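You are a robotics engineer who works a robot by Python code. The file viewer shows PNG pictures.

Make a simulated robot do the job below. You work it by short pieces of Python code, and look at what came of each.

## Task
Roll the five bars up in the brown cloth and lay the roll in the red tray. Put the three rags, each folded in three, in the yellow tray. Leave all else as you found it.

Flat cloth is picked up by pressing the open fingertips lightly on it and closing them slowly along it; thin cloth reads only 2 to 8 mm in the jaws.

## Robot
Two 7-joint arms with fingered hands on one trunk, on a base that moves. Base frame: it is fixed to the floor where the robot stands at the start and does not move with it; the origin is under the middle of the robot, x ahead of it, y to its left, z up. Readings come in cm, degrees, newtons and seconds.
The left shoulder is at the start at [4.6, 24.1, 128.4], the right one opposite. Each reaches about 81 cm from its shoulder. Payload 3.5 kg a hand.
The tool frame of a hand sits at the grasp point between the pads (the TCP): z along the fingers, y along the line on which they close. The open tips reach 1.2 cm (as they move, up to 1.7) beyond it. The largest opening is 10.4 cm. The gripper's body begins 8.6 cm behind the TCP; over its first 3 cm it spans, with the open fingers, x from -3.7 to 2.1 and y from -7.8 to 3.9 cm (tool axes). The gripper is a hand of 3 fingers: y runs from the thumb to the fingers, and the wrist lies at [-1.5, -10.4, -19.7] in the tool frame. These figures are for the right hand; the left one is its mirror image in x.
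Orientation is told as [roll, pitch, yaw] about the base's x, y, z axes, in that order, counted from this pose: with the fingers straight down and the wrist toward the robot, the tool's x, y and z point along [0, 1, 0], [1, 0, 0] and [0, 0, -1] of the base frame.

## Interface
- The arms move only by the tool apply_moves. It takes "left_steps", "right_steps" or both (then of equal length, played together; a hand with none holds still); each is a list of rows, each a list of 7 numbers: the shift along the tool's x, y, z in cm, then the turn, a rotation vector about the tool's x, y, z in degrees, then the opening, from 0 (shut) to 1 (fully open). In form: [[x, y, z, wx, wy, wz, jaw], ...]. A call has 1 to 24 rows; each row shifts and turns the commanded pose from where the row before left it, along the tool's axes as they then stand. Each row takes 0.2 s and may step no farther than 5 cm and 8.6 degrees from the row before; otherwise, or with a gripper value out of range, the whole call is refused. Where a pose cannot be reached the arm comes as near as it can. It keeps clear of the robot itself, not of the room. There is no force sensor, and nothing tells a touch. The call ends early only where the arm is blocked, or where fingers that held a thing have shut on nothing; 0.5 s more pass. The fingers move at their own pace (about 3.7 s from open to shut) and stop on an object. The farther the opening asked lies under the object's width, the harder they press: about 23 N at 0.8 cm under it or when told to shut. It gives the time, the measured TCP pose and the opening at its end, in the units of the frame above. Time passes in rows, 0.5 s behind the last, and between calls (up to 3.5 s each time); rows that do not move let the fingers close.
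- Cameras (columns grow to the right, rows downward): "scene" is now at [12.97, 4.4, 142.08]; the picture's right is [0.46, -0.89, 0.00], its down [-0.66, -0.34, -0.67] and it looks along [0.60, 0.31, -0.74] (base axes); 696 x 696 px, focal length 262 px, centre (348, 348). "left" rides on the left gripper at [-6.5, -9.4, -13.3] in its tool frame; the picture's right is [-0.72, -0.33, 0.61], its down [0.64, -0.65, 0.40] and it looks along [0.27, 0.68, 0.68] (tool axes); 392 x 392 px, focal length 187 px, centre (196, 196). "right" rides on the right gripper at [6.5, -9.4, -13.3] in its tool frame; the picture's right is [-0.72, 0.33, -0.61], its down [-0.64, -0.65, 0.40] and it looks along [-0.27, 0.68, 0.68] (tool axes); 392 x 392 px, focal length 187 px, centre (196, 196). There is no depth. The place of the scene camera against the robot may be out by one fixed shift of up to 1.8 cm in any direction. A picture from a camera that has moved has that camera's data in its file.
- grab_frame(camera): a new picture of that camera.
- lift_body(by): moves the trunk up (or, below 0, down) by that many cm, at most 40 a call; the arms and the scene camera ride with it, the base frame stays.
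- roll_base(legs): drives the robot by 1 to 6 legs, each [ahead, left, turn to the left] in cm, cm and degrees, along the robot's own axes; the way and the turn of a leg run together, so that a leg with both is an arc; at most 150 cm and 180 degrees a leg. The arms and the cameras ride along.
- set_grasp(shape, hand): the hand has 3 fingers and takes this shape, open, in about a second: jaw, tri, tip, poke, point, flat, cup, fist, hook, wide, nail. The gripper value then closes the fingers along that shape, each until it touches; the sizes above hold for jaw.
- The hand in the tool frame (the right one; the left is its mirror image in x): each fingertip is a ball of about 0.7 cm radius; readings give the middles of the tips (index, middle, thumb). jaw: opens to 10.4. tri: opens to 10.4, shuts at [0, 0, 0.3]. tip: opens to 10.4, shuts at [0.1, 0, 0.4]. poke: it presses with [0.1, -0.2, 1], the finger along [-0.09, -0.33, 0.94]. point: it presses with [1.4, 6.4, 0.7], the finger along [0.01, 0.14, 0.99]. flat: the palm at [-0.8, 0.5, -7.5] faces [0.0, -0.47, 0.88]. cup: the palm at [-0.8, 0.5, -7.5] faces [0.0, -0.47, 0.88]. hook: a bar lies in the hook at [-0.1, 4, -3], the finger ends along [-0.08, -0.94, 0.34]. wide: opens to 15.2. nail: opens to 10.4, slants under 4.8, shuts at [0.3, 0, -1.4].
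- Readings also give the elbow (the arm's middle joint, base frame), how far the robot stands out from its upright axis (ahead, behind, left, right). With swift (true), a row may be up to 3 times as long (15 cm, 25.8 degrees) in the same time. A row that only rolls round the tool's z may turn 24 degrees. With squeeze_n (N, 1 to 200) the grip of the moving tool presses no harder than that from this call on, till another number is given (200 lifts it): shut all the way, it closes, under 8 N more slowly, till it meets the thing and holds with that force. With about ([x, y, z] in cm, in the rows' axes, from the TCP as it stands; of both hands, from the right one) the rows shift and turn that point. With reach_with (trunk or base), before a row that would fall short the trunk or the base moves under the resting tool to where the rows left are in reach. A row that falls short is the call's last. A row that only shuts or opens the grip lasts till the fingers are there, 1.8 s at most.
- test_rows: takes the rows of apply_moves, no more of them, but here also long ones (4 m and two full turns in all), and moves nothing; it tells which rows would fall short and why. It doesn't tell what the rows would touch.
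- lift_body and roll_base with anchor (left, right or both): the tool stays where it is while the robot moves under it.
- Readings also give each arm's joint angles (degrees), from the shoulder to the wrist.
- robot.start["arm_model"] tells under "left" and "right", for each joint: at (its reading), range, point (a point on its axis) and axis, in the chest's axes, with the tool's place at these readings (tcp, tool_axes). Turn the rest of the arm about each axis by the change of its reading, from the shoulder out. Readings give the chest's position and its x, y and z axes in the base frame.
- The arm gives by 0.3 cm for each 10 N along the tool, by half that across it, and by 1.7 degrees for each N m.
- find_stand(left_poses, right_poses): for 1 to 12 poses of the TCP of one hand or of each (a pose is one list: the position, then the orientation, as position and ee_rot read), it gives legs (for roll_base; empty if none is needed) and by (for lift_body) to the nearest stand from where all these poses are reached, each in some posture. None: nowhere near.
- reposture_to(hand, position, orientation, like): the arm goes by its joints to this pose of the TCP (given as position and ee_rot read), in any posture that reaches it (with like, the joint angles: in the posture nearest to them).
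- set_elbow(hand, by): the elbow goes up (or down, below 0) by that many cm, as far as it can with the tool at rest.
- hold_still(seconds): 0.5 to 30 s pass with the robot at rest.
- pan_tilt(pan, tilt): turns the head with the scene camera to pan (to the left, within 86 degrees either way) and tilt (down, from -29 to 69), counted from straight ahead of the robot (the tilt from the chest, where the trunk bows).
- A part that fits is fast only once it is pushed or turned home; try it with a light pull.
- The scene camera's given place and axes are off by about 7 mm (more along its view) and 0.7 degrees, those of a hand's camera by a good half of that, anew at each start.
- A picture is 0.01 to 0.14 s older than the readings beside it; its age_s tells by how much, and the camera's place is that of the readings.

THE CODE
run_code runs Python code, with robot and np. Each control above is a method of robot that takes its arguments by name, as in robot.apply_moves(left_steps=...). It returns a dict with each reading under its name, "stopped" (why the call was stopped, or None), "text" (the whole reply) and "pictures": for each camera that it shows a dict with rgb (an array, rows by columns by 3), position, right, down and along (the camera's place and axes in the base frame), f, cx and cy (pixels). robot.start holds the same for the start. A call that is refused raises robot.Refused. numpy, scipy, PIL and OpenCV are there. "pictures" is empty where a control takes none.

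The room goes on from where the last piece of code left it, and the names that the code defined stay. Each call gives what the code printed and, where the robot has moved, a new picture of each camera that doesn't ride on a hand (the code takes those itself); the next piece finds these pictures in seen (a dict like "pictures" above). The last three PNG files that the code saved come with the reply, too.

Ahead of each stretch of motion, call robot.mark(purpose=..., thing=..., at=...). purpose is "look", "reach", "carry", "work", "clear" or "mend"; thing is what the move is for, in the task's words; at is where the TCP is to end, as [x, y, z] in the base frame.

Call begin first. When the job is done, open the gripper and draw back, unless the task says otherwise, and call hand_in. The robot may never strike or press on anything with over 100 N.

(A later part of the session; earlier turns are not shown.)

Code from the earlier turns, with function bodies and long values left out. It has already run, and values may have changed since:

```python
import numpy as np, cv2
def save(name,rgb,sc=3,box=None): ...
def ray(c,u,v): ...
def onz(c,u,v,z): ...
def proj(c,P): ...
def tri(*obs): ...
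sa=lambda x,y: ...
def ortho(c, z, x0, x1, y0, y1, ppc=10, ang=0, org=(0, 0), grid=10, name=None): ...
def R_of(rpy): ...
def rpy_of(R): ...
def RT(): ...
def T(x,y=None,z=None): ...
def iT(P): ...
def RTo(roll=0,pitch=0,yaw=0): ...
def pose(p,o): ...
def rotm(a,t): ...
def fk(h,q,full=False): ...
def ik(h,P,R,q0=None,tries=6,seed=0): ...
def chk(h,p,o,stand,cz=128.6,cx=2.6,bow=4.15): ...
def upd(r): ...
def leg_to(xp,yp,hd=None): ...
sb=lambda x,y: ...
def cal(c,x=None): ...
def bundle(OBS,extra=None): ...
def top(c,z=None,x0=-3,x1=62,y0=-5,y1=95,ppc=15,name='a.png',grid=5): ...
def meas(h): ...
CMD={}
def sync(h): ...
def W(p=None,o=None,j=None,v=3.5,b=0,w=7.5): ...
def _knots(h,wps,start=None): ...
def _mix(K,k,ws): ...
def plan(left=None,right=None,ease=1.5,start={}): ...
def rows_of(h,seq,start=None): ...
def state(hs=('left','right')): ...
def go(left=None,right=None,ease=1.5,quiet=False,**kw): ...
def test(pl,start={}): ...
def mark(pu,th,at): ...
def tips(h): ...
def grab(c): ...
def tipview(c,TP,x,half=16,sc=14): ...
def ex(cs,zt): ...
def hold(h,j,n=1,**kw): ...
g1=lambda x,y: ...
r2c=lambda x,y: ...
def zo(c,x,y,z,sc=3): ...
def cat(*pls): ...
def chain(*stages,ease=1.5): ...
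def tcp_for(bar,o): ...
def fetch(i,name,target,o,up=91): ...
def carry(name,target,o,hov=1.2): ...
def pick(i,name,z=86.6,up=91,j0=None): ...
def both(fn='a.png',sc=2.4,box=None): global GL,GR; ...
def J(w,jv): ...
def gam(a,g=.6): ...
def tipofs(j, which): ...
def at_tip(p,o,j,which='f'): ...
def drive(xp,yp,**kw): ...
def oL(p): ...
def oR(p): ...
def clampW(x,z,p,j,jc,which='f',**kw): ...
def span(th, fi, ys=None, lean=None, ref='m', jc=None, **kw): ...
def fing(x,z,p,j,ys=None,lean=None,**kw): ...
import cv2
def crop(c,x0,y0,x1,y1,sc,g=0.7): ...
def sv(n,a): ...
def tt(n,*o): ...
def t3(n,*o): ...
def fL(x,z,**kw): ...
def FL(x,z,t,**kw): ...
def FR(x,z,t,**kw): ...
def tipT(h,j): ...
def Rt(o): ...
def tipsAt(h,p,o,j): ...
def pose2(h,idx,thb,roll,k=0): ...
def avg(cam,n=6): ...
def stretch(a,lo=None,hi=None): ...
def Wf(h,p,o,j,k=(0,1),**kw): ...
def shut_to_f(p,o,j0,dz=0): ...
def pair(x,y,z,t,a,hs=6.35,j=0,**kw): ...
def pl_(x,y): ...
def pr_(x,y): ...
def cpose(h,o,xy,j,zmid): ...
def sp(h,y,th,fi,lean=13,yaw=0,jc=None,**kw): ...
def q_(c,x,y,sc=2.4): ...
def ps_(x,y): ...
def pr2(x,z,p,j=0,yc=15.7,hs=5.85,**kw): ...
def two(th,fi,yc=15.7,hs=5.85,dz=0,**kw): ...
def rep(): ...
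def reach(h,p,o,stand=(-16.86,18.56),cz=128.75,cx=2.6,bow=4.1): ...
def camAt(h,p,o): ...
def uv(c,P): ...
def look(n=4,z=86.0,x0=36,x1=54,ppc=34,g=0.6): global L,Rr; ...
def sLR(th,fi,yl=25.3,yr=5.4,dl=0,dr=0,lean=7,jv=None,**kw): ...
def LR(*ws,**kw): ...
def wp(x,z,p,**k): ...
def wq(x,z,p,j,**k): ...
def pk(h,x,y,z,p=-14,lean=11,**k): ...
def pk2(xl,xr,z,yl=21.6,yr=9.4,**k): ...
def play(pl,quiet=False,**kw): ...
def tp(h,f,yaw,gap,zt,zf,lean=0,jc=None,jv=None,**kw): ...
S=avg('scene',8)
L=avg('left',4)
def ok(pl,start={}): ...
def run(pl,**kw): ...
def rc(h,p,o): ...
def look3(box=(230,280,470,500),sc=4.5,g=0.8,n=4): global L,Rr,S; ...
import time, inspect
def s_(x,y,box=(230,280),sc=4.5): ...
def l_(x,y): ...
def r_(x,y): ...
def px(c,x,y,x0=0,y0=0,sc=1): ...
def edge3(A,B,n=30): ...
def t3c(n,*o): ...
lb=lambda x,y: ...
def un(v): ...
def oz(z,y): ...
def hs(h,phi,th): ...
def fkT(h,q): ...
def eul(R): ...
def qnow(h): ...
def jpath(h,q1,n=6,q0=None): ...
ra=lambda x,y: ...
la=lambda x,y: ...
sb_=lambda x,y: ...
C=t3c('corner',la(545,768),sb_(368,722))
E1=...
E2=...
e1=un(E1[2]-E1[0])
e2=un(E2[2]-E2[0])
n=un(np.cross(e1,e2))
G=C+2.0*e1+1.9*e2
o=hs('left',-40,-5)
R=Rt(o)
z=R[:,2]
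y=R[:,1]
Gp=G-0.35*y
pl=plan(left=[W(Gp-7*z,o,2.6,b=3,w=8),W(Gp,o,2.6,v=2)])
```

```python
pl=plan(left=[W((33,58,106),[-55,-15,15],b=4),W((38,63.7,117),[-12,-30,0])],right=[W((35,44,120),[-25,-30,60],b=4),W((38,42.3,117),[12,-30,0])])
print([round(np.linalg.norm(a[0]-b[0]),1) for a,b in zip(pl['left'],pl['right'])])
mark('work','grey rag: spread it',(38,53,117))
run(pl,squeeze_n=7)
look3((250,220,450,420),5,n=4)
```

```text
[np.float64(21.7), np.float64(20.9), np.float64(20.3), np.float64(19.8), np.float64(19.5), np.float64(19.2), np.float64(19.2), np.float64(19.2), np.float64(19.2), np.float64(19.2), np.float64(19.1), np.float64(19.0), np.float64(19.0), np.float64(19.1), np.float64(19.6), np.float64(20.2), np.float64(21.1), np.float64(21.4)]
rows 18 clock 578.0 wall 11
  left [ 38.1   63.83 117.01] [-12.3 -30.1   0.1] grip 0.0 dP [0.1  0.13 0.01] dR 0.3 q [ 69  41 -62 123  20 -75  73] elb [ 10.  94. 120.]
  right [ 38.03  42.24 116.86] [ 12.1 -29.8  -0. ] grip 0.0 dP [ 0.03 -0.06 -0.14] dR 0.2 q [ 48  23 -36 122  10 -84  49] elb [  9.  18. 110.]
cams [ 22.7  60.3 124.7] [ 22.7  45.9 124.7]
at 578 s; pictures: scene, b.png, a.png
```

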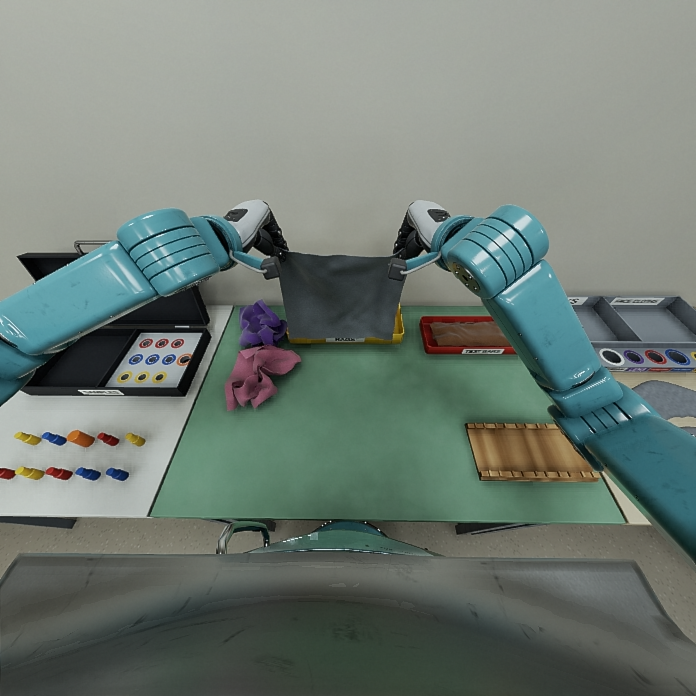

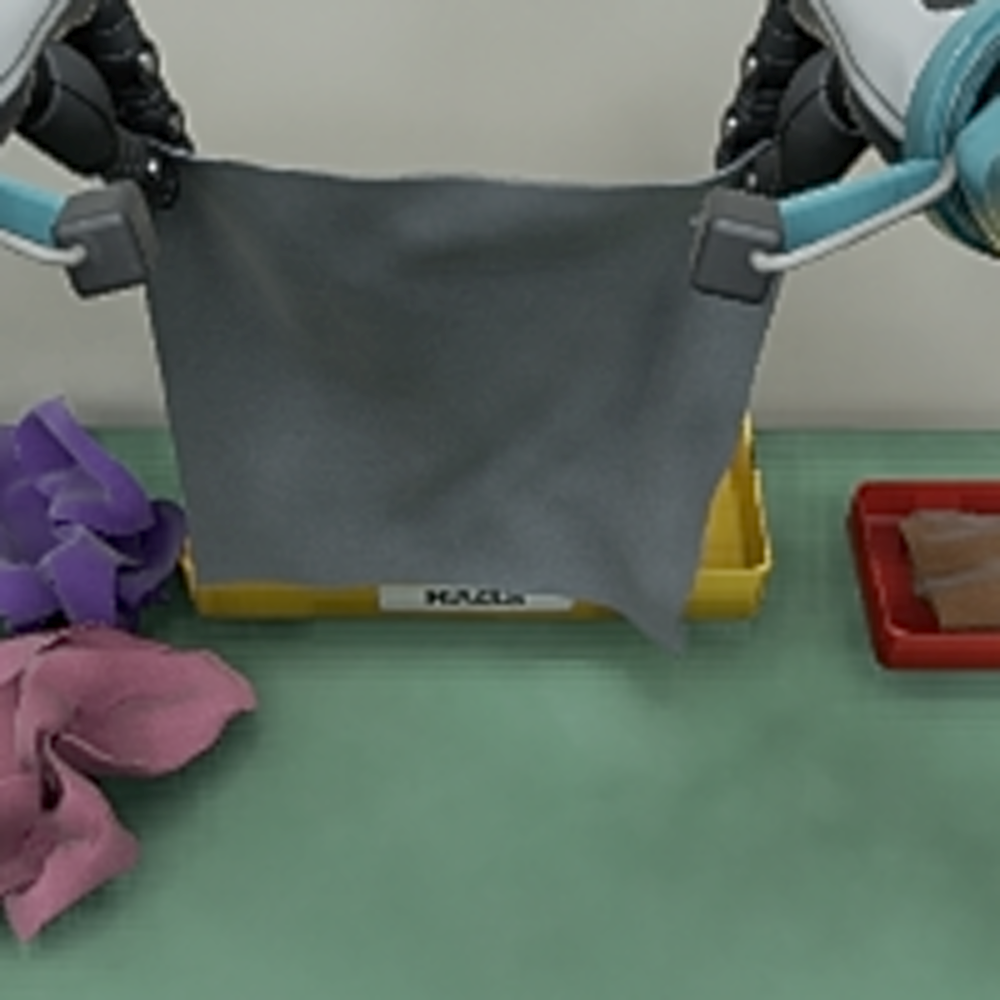

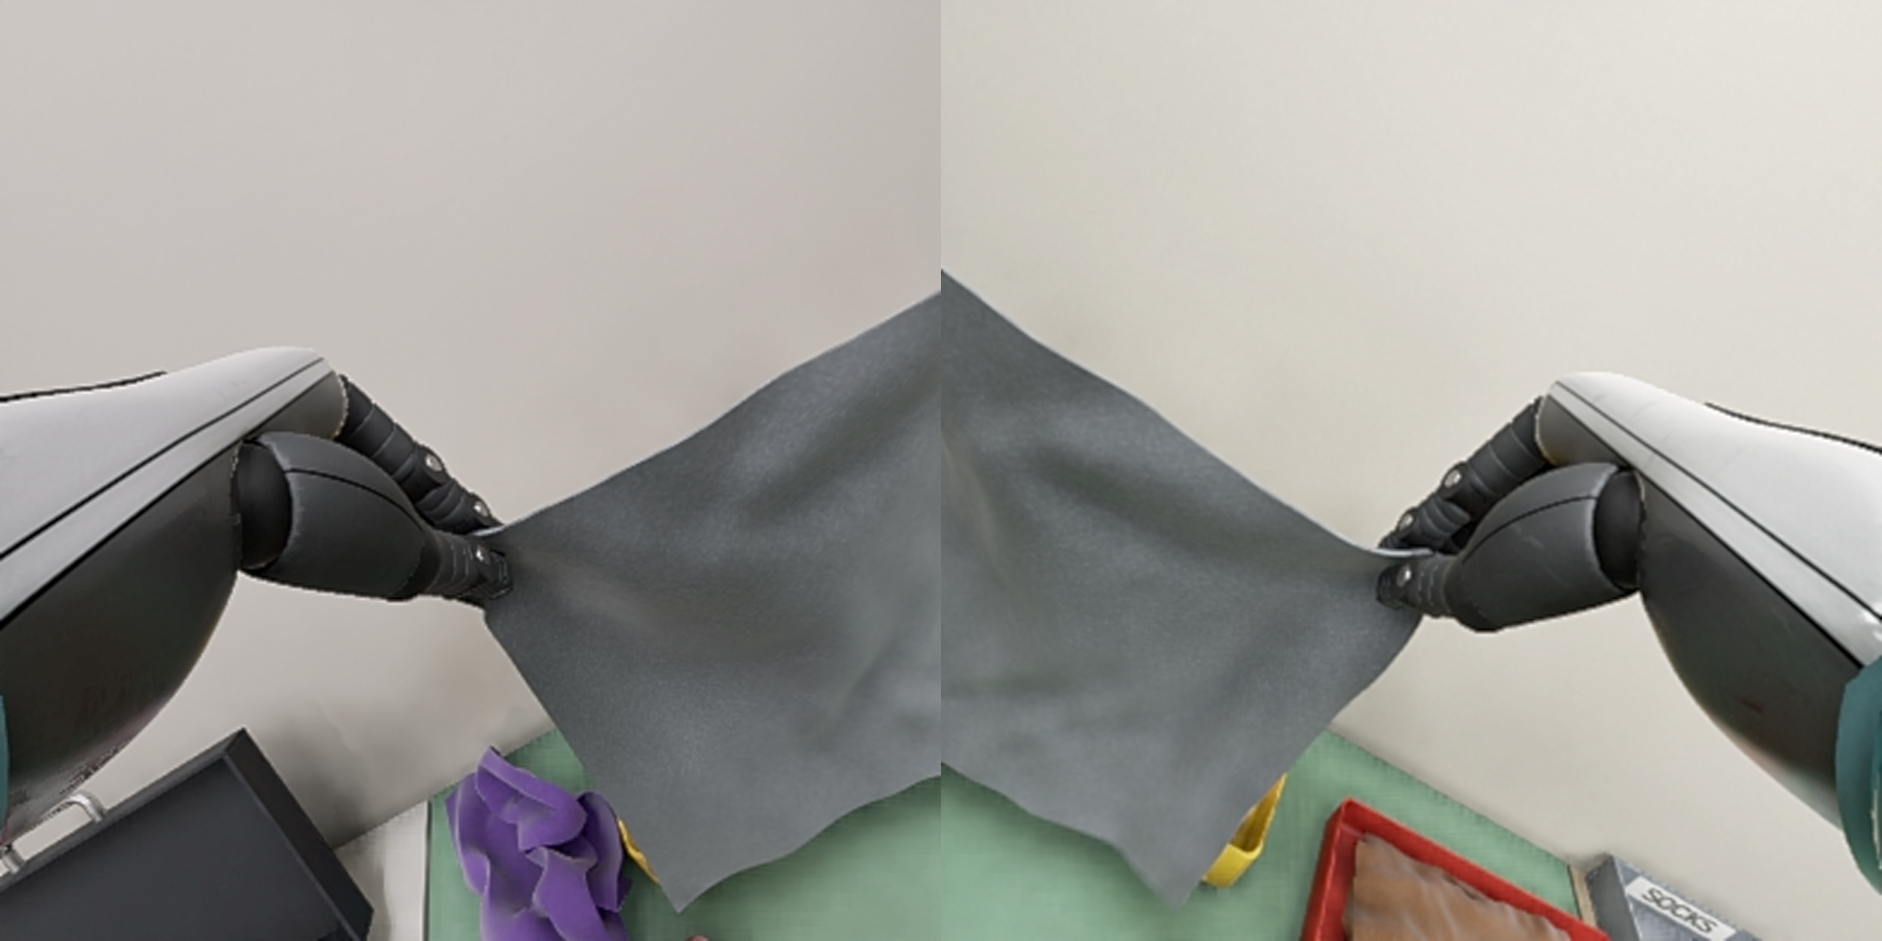

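```python
sb_=lambda x,y:px(S,x,y,250,220,5)
BL=t3c('bl',sb_(198,582),l_(680,912));BR=t3c('br',sb_(677,657),r_(1175,908))
print(np.linalg.norm(BL-BR),np.linalg.norm(BL-CMD['left'][0]),np.linalg.norm(BR-CMD['right'][0]))
edge3([l_(780,858),l_(860,808),l_(930,778)],[sb_(198,582),sb_(400,585),sb_(560,595),sb_(620,615),sb_(677,657)])
edge3([l_(520,522),l_(680,442),l_(790,370),l_(930,296)],[sb_(190,157),sb_(350,181),sb_(450,177),sb_(620,188),sb_(720,180)])
print(tips('left').round(1),tips('right').round(1))
for p,o in [((56,63.7,112),[-12,-35,0]),((56,63.7,108),[-12,-35,0]),((50,63.7,104),[-12,-30,0]),((56,63.7,96),[-12,-35,0]),((47,63.7,88),[-12,-10,0]),((47,63.7,88),[-12,0,0]),((47,63.7,88),[-12,-25,0])]:
    print(p,o,rc('left',p,o))
```

```text
bl [37.45 66.39 94.59] [0.01, 0.01]
br [42.86 40.32 81.85] [0.98, 0.98]
29.51596855940865 22.577404519378526 35.539477331142486
[38.  60.7 93.8] 0.02
[39.1 55.8 92.5] 0.05
[39.3 51.9 91.8] 0.02
[ 36.2  61.6 118.2] 0.01
[ 34.5  56.7 118.5] 0.01
[ 33.8  54.  119. ] 0.0
[ 34.7  49.8 118.2] 0.0
[[ 38.4  63.1 116.9]
 [ 38.6  64.8 116.5]
 [ 37.8  63.8 116.3]] [[ 38.5  42.9 116.7]
 [ 38.4  41.2 116.3]
 [ 37.5  42.3 116.1]]
(56, 63.7, 112) [-12, -35, 0] (0.0, [62, 18, -46, 73, 12, -43, 48])
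(56, 63.7, 108) [-12, -35, 0] (0.0, [57, 15, -41, 70, 7, -39, 45])
(50, 63.7, 104) [-12, -30, 0] (0.0, [52, 24, -50, 86, 7, -47, 57])
(56, 63.7, 96) [-12, -35, 0] (0.0, [55, 14, -56, 52, -14, -21, 75])
(47, 63.7, 88) [-12, -10, 0] (0.0, [52, 20, -61, 65, 22, -41, 54])
(47, 63.7, 88) [-12, 0, 0] (0.0, [56, 15, -57, 55, 35, -48, 41])
(47, 63.7, 88) [-12, -25, 0] (0.0, [44, 21, -58, 70, -8, -32, 73])
at 578 s; pictures: none, as the robot has not moved
```

```python
look3((250,220,450,420),5,n=3)
```

```text
cams [ 22.7  60.3 124.7] [ 22.7  45.9 124.6]
at 580 s; pictures: b.png, a.png
```

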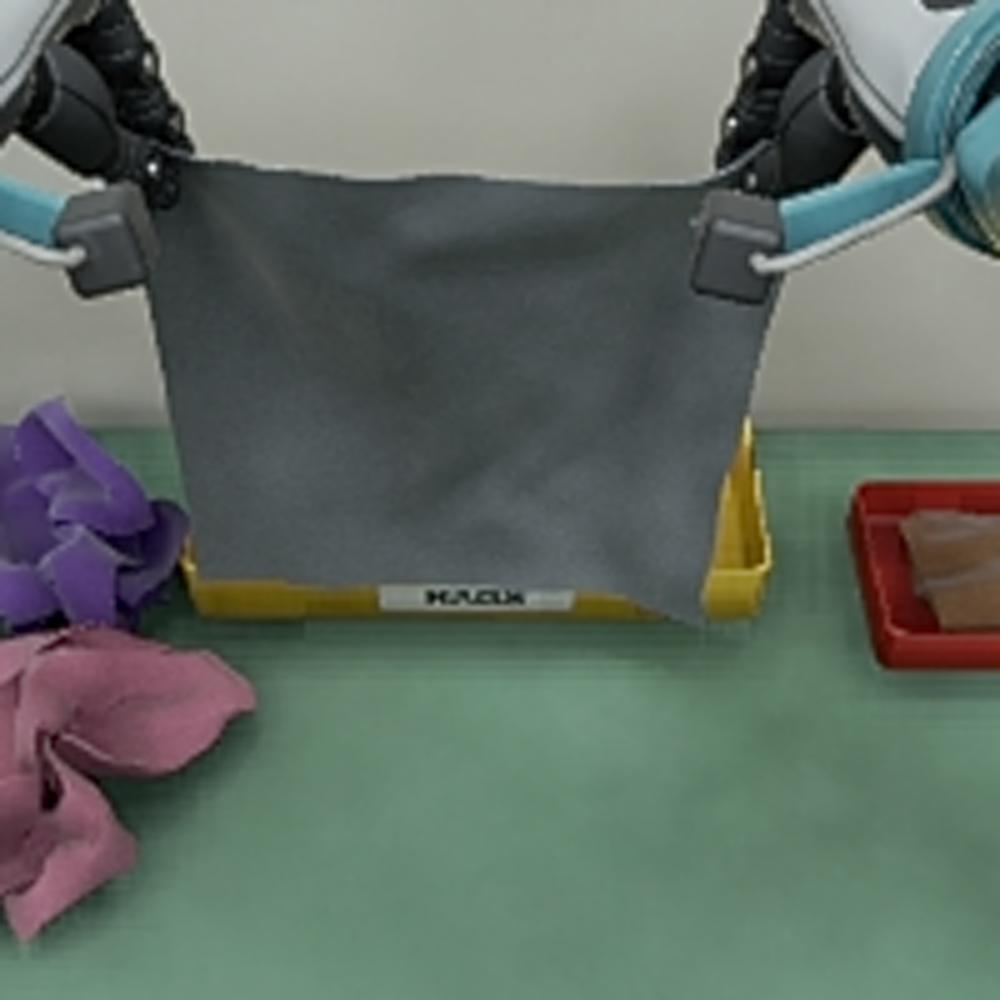

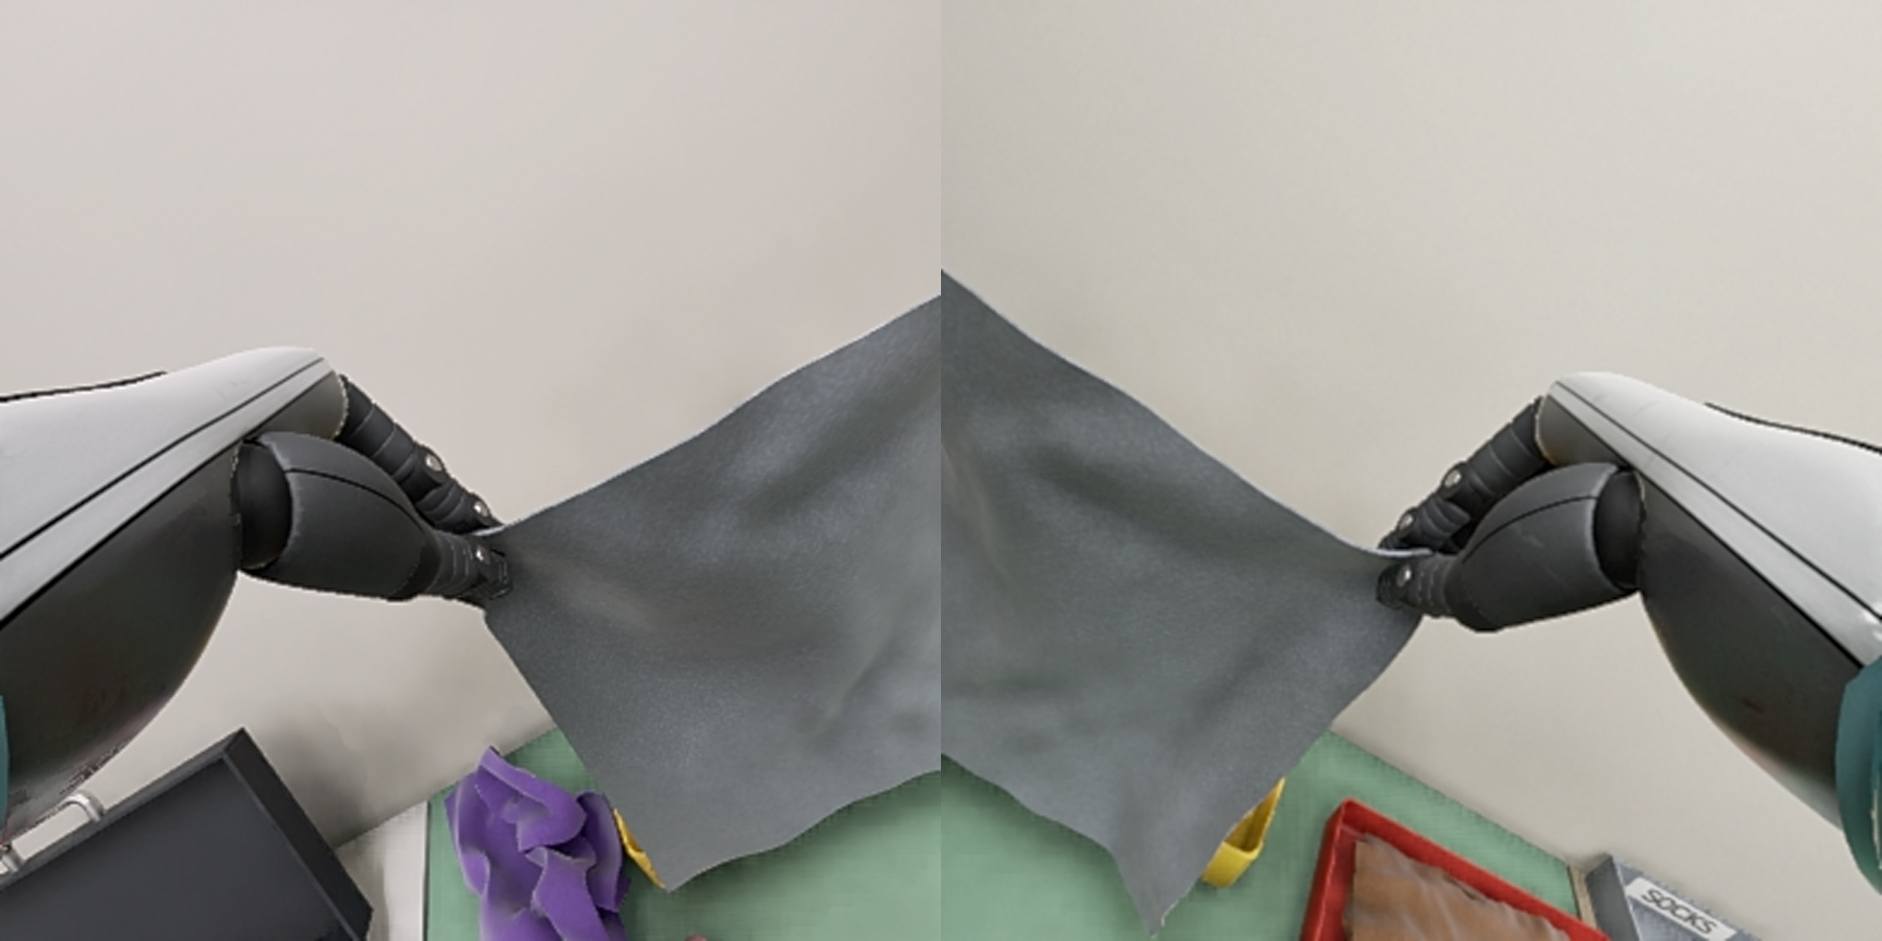

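```python
import shutil,importlib.util,os,sys
print(shutil.which('gcc'),shutil.which('cc'),importlib.util.find_spec('numba'),importlib.util.find_spec('matplotlib'),os.cpu_count(),sys.version)
t=time.time();a=np.random.rand(21,2)
for i in range(20000): b=np.diff(a,axis=0);c=np.sqrt((b*b).sum(1))
print((time.time()-t)/20000)
```

```text
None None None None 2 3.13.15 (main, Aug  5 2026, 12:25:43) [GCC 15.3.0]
4.141092300415039e-06
at 580 s; pictures: none, as the robot has not moved
```

```python
def sim2(path,c=2.2,mu=.6,mus=.6,Lr=26.,bite=2.,N=20,floor=lambda x:0*x,v=10.,rel=True,th=.3,kr=.25,snap=True):
    """path rows: x, z(above floor), pitch"""
    l=Lr/N;g=981.;m=l/g;ks=1200/l;EI=c**3;kc=250;dt=4e-4
    path=np.array(path,float);seg=np.linalg.norm(np.diff(path[:,:2],axis=0),axis=1);tt=np.r_[0,np.cumsum(seg/v)]+.3
    X=np.c_[np.full(N+1,path[0,0]),path[0,1]+bite-np.arange(N+1)*l];X[:,0]+=np.linspace(0,.02,N+1);V=X*0
    ig=int(bite/l);fg=bite/l-ig;fs=np.zeros(N+1);ss=np.zeros((N+1,N))
    I,Jx=np.meshgrid(np.arange(N+1),np.arange(N),indexing='ij');far=(I<Jx-1)|(I>Jx+2)
    out=[];k=0;Tend=tt[-1]+(1.2 if rel else .3)
    for it in range(int(Tend/dt)):
        t=it*dt;F=np.zeros_like(X);F[:,1]-=l;F[0,1]+=l/2;F[-1,1]+=l/2
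        D=X[1:]-X[:-1];d=np.hypot(D[:,0],D[:,1]);U=D/d[:,None];Nn=np.c_[-U[:,1],U[:,0]]
        f=(ks*(d-l)+.1*((V[1:]-V[:-1])*U).sum(1))[:,None]*U;F[:-1]+=f;F[1:]-=f
        a=np.arctan2(U[:-1,0]*U[1:,1]-U[:-1,1]*U[1:,0],(U[:-1]*U[1:]).sum(1));M=EI/l*a;Q=np.zeros(N);Q[:-1]+=M;Q[1:]-=M
        if t<tt[-1]+.3:
            P=np.array([np.interp(t,tt,path[:,0]),np.interp(t,tt,path[:,1])]);pa=np.radians(-np.interp(t,tt,path[:,2]))
            Gp=X[ig]*(1-fg)+X[ig+1]*fg;f=600*(P-Gp);F[ig]+=f*(1-fg);F[ig+1]+=f*fg
            Q[ig]+=kr*EI/l*(pa-np.arctan2(U[ig,0],-U[ig,1]))
        f=(Q/d)[:,None]*Nn;F[1:]+=f;F[:-1]-=f
        pen=np.maximum(0,floor(X[:,0])+th/2-X[:,1]);Nf=kc*pen;sl=(floor(X[:,0]+.05)-floor(X[:,0]-.05))*10
        fs=np.clip(fs-kc*V[:,0]*dt,-mu*Nf,mu*Nf);F[:,1]+=Nf-.2*V[:,1]*(pen>0)+fs*sl;F[:,0]+=fs-Nf*sl
        if it%10==0:
            Rr_=X[:,None]-X[None,:-1];u=np.clip((Rr_*U[None]).sum(2)/d,0,1);E=Rr_-u[...,None]*D[None];ci,cj=np.nonzero(far&(np.hypot(E[...,0],E[...,1])<th+.4))
        if len(ci):
            r=X[ci]-X[cj];u=np.clip((r*U[cj]).sum(1)/d[cj],0,1);E=r-u[:,None]*D[cj];e=np.hypot(E[:,0],E[:,1])+1e-9;n=E/e[:,None];Nc=120*np.maximum(0,th-e)
            tg=np.c_[-n[:,1],n[:,0]];vr=V[ci]-V[cj]*(1-u[:,None])-V[cj+1]*u[:,None]
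            s=np.clip(ss[ci,cj]-120*(vr*tg).sum(1)*dt,-mus*Nc,mus*Nc);ss[ci,cj]=s;f=Nc[:,None]*n+s[:,None]*tg
            np.add.at(F,ci,f);np.add.at(F,cj,-f*(1-u[:,None]));np.add.at(F,cj+1,-f*u[:,None])
        V=(V+F/m*dt)*(1-12*dt);X=X+V*dt
        if k<len(tt) and t>=tt[k]: out.append(X.copy());k+=1
    out.append(X.copy());return out
def draw2(sims,name='a.png',x0=42,x1=61,z1=20,ppc=16,cols=4):
    ims=[]
    for lab,o in sims:
        im=np.full((z1*ppc+20,(x1-x0)*ppc,3),255,np.uint8);P=lambda X:np.round(np.c_[(X[:,0]-x0)*ppc,(z1-X[:,1])*ppc]).astype(np.int32)
        cv2.polylines(im,[P(np.array([[44.1,3.8],[44.1,0],[58.5,0],[58.5,3.8]]))],False,(220,180,0),2)
        for k,X in enumerate(o): cv2.polylines(im,[P(X)],False,(255,0,0) if k==len(o)-1 else (170-k*15,170-k*15,255),2 if k==len(o)-1 else 1,cv2.LINE_AA)
        cv2.putText(im,lab,(3,14),0,.42,(0,0,0),1,cv2.LINE_AA);ims.append(im)
    while len(ims)%cols: ims.append(ims[0]*0+255)
    sv(name,np.vstack([np.hstack(ims[i:i+cols]) for i in range(0,len(ims),cols)]))
def parts(X,Lr=26.):
    s=np.linspace(0,Lr,len(X));x=X[:,0];dx=np.sign(np.diff(x));k=[i+1 for i in range(len(dx)-1) if dx[i]!=dx[i+1]]
    return np.diff(np.r_[0,s[k],Lr]).round(1).tolist(),x[[0]+k+[-1]].round(1).tolist(),round(X[:,1].max(),1)
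t=time.time()
path=[(55.5,24.5,-35),(53,22,-35),(47,15.5,-30),(50,12.5,-30),(56.5,7.5,-35),(53,5.5,-25),(49.5,3,-10)]
res=[]
for c in(1.2,1.7,2.2,2.7):
    o=sim2(path,c=c);res.append(('c=%.1f'%c,o));print(c,parts(o[-1]))
draw2(res);print(time.time()-t)
```

```text
1.2 ([9.1, 5.2, 9.1, 2.6], [46.2, 54.3, 49.1, 58.1, 55.5], np.float64(1.7))
1.7 ([7.8, 9.1, 9.1], [48.0, 55.2, 46.4, 55.4], np.float64(1.7))
2.2 ([7.8, 9.1, 9.1], [48.0, 54.6, 46.6, 55.6], np.float64(2.6))
2.7 ([20.8, 5.2], [39.3, 59.4, 55.6], np.float64(2.5))
3.888051748275757
at 580 s; pictures: a.png
```

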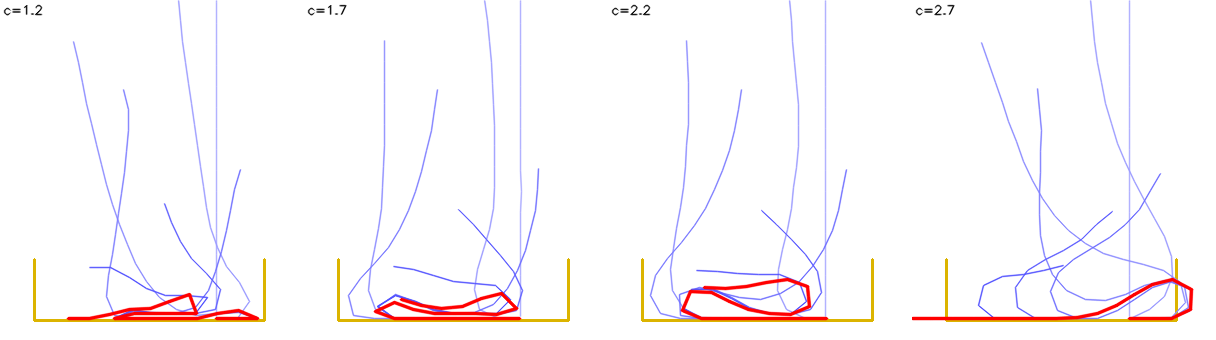

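```python
def onx(o,x):
    c=cal(o[0]);p,d=ray(c,o[1],o[2]);p0=iT(p);d0=iT(p+d)-p0;return p0+d0*(x-p0[0])/d0[0]
def ony(o,y):
    c=cal(o[0]);p,d=ray(c,o[1],o[2]);p0=iT(p);d0=iT(p+d)-p0;return p0+d0*(y-p0[1])/d0[1]
for u in [(198,578),(300,582),(400,586),(500,588),(600,598),(700,628)]: print(onx(sb_(*u),38.4).round(1))
print('L',[onx(l_(*u),38.4).round(1).tolist() for u in[(670,890),(780,846),(930,772)]]);print('R',[onx(r_(*u),38.4).round(1).tolist() for u in[(950,758),(1030,803),(1110,845),(1152,936)]])
edge3([l_(670,890),l_(780,846),l_(860,800),l_(930,772)],[sb_(198,578),sb_(400,586),sb_(560,592),sb_(620,603),sb_(700,628)])
edge3([r_(950,758),r_(1030,803),r_(1110,845),r_(1152,936)],[sb_(198,578),sb_(400,586),sb_(560,592),sb_(620,603),sb_(700,628)])
res=[]
path=[(56.7,24.8,-22),(51.7,22.6,-18),(47,17,-15),(50,12.8,-25),(56.3,7.8,-35),(53,6,-30),(49.5,4,-20)]
for mu in(.35,.8):
  for c in(1.5,2,2.4,2.8):
    o=sim2(path,c=c,mu=mu,mus=mu);res.append(('c=%.1f mu=%.2f'%(c,mu),o));print(c,mu,parts(o[-1]))
draw2(res)
```

```text
[38.4 66.7 93.8]
[38.4 61.6 93.5]
[38.4 56.6 93.2]
[38.4 51.6 93.1]
[38.4 46.5 92.4]
[38.4 41.2 90. ]
L [[38.4, 66.4, 94.6], [38.4, 60.3, 93.9], [38.4, 52.3, 94.1]]
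R [[38.4, 54.7, 94.6], [38.4, 50.3, 94.2], [38.4, 45.8, 94.0], [38.4, 40.9, 88.5]]
[39.4 66.8 92.6] 0.05
[39.1 60.3 92.6] 0.05
[39.9 55.4 91.4] 0.03
[39.6 51.6 91.6] 0.04
[40.3 55.7 91. ] 0.02
[40.  50.8 91. ] 0.03
[40.8 45.7 89.2] 0.02
[37.  41.5 91.7] 0.07
1.5 0.35 ([7.8, 9.1, 9.1], [48.5, 55.9, 47.6, 56.7], np.float64(1.5))
2 0.35 ([5.2, 10.4, 10.4], [51.2, 56.1, 47.5, 57.8], np.float64(2.2))
2.4 0.35 ([9.1, 16.9], [50.8, 42.3, 58.6], np.float64(2.1))
2.8 0.35 ([9.1, 16.9], [50.1, 42.9, 59.6], np.float64(2.7))
1.5 0.8 ([7.8, 9.1, 9.1], [48.2, 55.5, 47.6, 56.7], np.float64(1.6))
2 0.8 ([6.5, 9.1, 10.4], [48.4, 54.8, 47.2, 57.3], np.float64(2.2))
2.4 0.8 ([9.1, 16.9], [51.0, 42.3, 57.9], np.float64(2.3))
2.8 0.8 ([9.1, 16.9], [50.2, 42.8, 59.5], np.float64(2.7))
at 580 s; pictures: a.png
```

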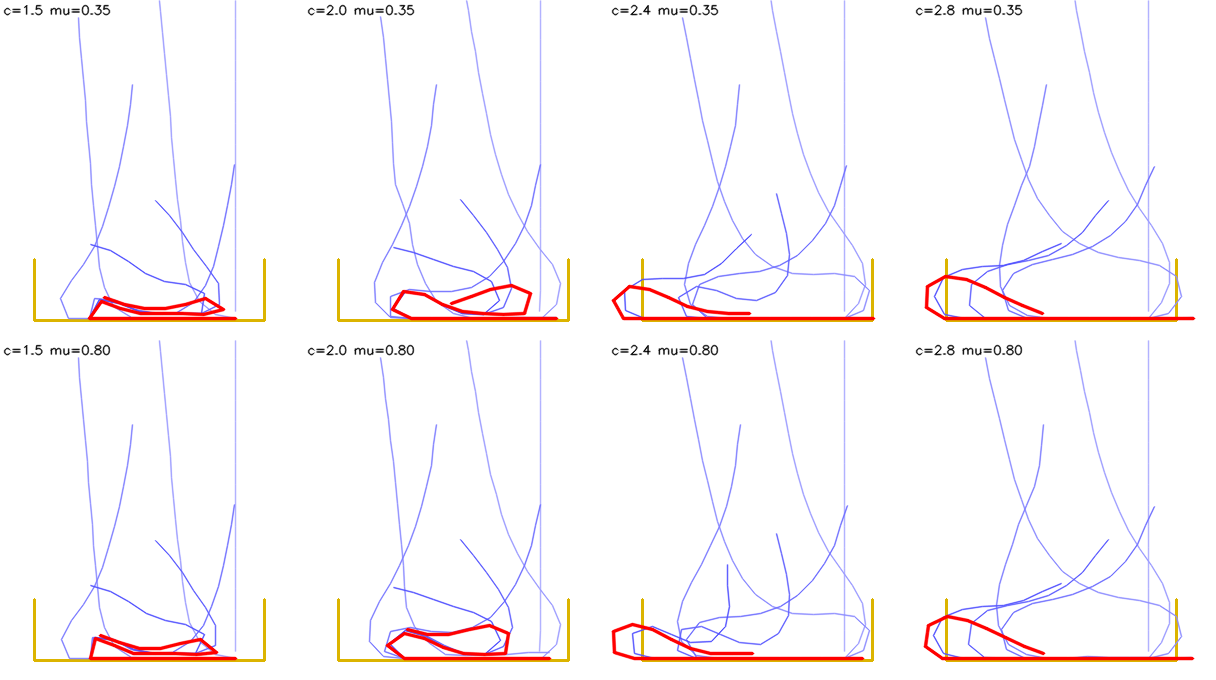

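```python
src=inspect.getsource(sim2).replace('(1-12*dt)','(1-dm*dt)').replace('snap=True','dm=4.,k0=0.').replace('M=EI/l*a','M=EI/l*(a-k0*l)')
exec(src);SIM_SRC=src
res=[]
for nm,path in [('A',[(56.7,25,-22),(52,23.8,-18),(49.5,22.5,-15),(47,18,-15)]),('B',[(56.7,24.6,-22),(49,23.3,-15),(47.5,21.5,-15),(47,18,-15)])]:
  for c,mu,k0 in((2,.4,0),(2,.9,0),(2.7,.9,0),(2.7,.9,.03),(2.7,.9,-.03),(2,.9,-.04)):
    o=sim2(path,c=c,mu=mu,mus=mu,Lr=26.5,k0=k0,rel=False,v=6);res.append(('%s c=%.1f mu=%.2f k0=%.2f'%(nm,c,mu,k0),o))
draw2(res,cols=6,ppc=14)
```

```text
at 580 s; pictures: a.png
```

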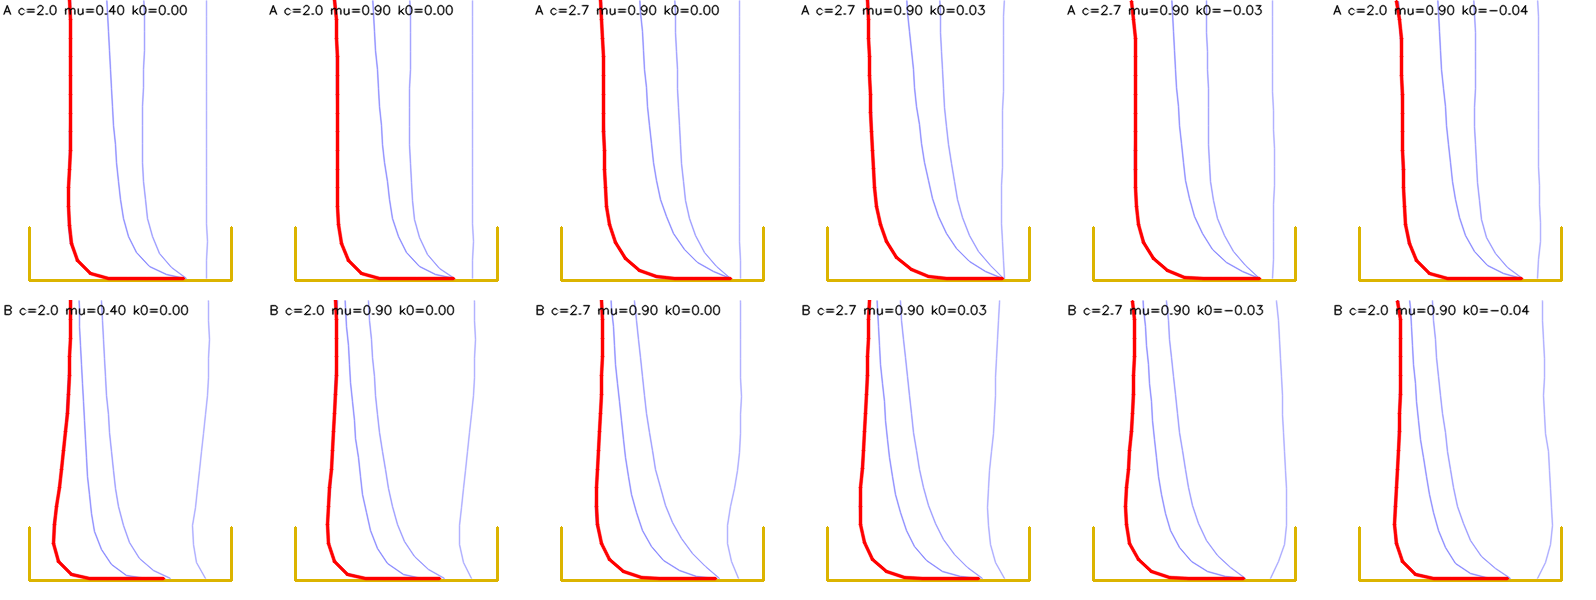

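```python
YC,HW=52.4,10.85
def zz(pts,v=2.0,b=1.5,j=None,lean=12,w=6):
    Lw=[W((x,YC+HW,z),[-lean,p,0],j,v=v,b=b,w=w) for x,z,p in pts];Rw=[W((x,YC-HW,z),[lean,p,0],j,v=v,b=b,w=w) for x,z,p in pts]
    return dict(left=Lw,right=Rw)
pl=plan(**zz([(49,115.5,-27),(56.3,111,-24)],v=2.2,b=3),ease=3)
mark('carry','grey rag',(56.3,YC,111))
run(pl,squeeze_n=7)
look3((265,200,435,370),6,n=3)
```

```text
rows 12 clock 583.2 wall 6
  left [ 56.4  63.3 111. ] [-12.3 -23.9   0.1] grip 0.0 dP [ 0.1   0.05 -0.  ] dR 0.3 q [ 76  19 -64  63  32 -45  52] elb [ 16.  84. 121.]
  right [ 56.3   41.44 110.88] [ 12.  -24.1   0.1] grip 0.0 dP [ 0.   -0.11 -0.12] dR 0.1 q [ 64  10 -36  64  19 -53  34] elb [ 15.  25. 116.]
cams [ 41.9  59.8 120.3] [ 41.9  45.1 120.2]
at 583 s; pictures: scene, b.png, a.png
```

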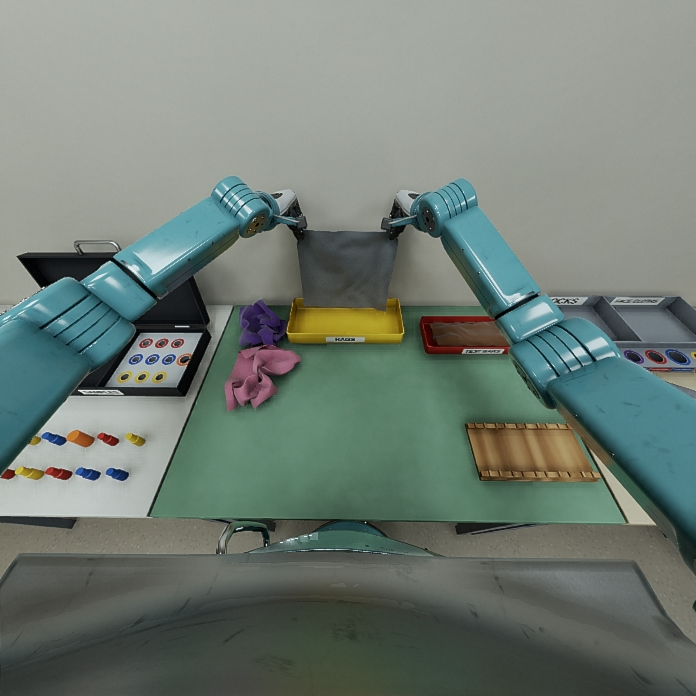

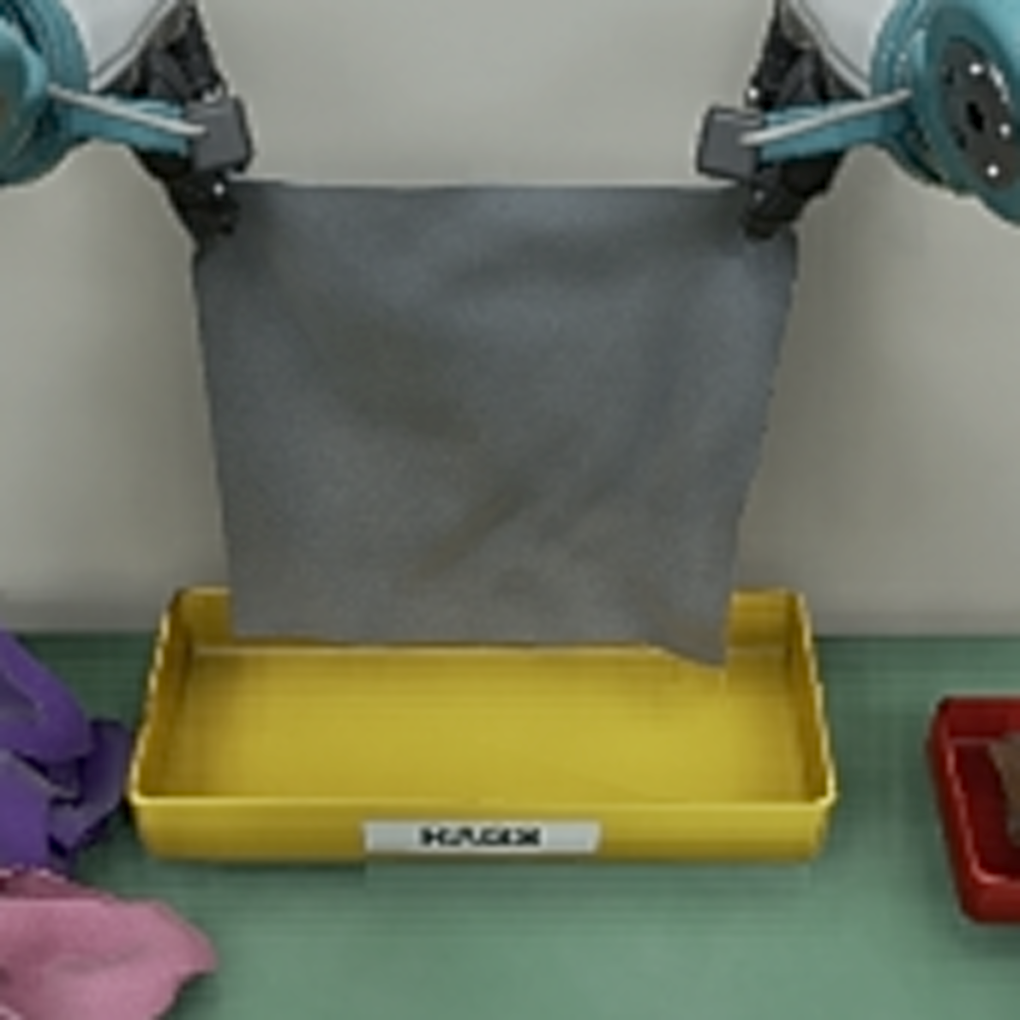

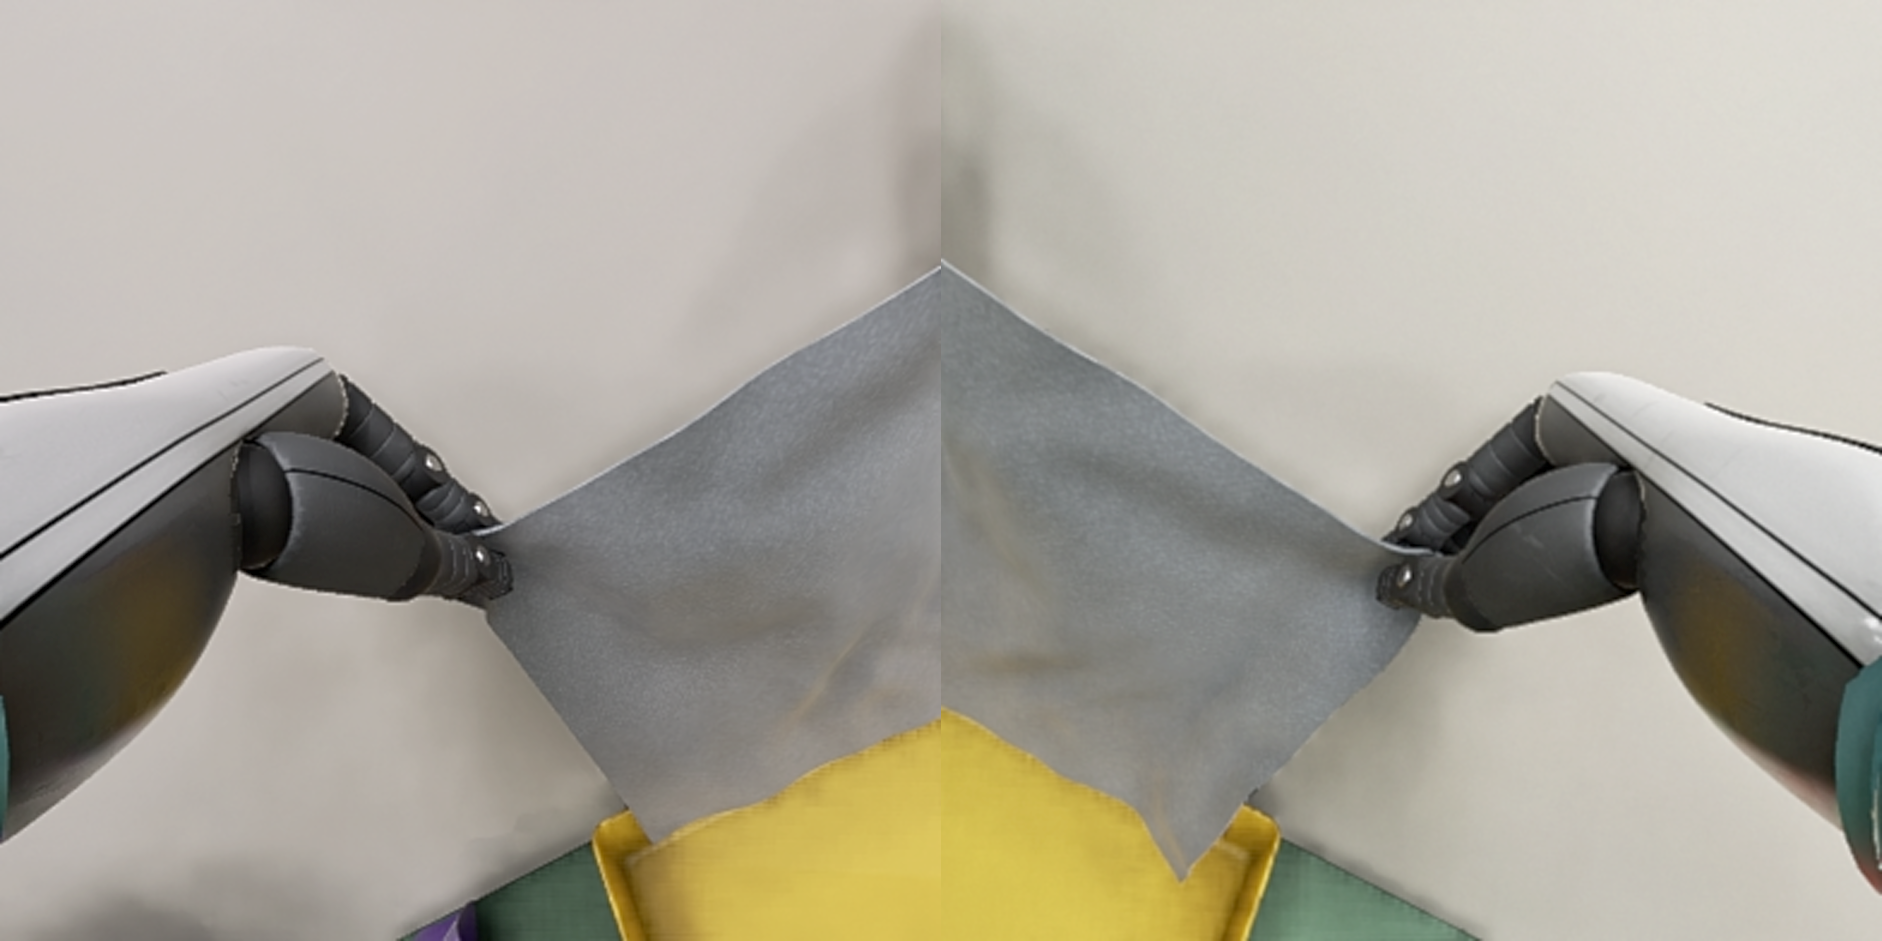

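```python
sb_=lambda x,y:px(S,x,y,265,200,6)
t3c('bl',sb_(233,636),l_(657,843));t3c('br',sb_(726,667),r_(1183,882))
P=[sb_(233,636),sb_(400,642),sb_(520,645),sb_(640,643),sb_(726,667)]
edge3([l_(720,812),l_(780,792),l_(860,752),l_(930,722)],P);edge3([r_(950,709),r_(1030,752),r_(1080,786),r_(1135,810)],P)
edge3([r_(950,709),r_(1000,733),r_(1030,752)],[l_(657,843),l_(720,812),l_(780,792),l_(860,752),l_(940,717),l_(1050,665)]);
```

```text
bl [57.51 66.32 86.02] [0.22, 0.22]
br [55.05 40.55 86.21] [0.12, 0.12]
[57.7 61.8 85.6] 0.06
[57.1 58.2 86.1] 0.03
[57.3 53.1 85.7] 0.03
[57.  49.2 85.9] 0.03
[57.6 56.8 85.5] 0.02
[57.5 51.8 85.5] 0.04
[56.9 48.3 86.1] 0.0
[57.1 44.9 85.9] 0.0
[66.3 63.2 66.2] 0.0
[ 50.7  50.2 100.8] 0.06
[51.5 49.4 98.7] 0.04
at 583 s; pictures: none, as the robot has not moved
```

```python
pl=plan(**zz([(55.6,109.9,-22),(51.7,108.6,-18),(49.3,107.2,-15),(47.7,103.8,-15)],v=1.4,b=1),ease=2)
mark('work','grey rag: lay first third',(47.7,YC,103.8))
run(pl,squeeze_n=7)
look3((265,210,435,380),6,n=3)
```

```text
rows 11 clock 585.9 wall 6
  left [ 47.77  63.21 103.76] [-12.4 -15.    0.4] grip 0.0 dP [ 0.07 -0.04 -0.04] dR 0.5 q [ 67  28 -66  84  29 -56  62] elb [ 13.  88. 117.]
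  right [ 47.72  41.42 103.66] [ 11.9 -14.8   0. ] grip 0.0 dP [ 0.02 -0.13 -0.14] dR 0.2 q [ 51  17 -38  85  18 -65  40] elb [ 11.  21. 110.]
cams [ 34.9  59.7 115.2] [ 35.   45.2 115.2]
at 586 s; pictures: scene, b.png, a.png
```

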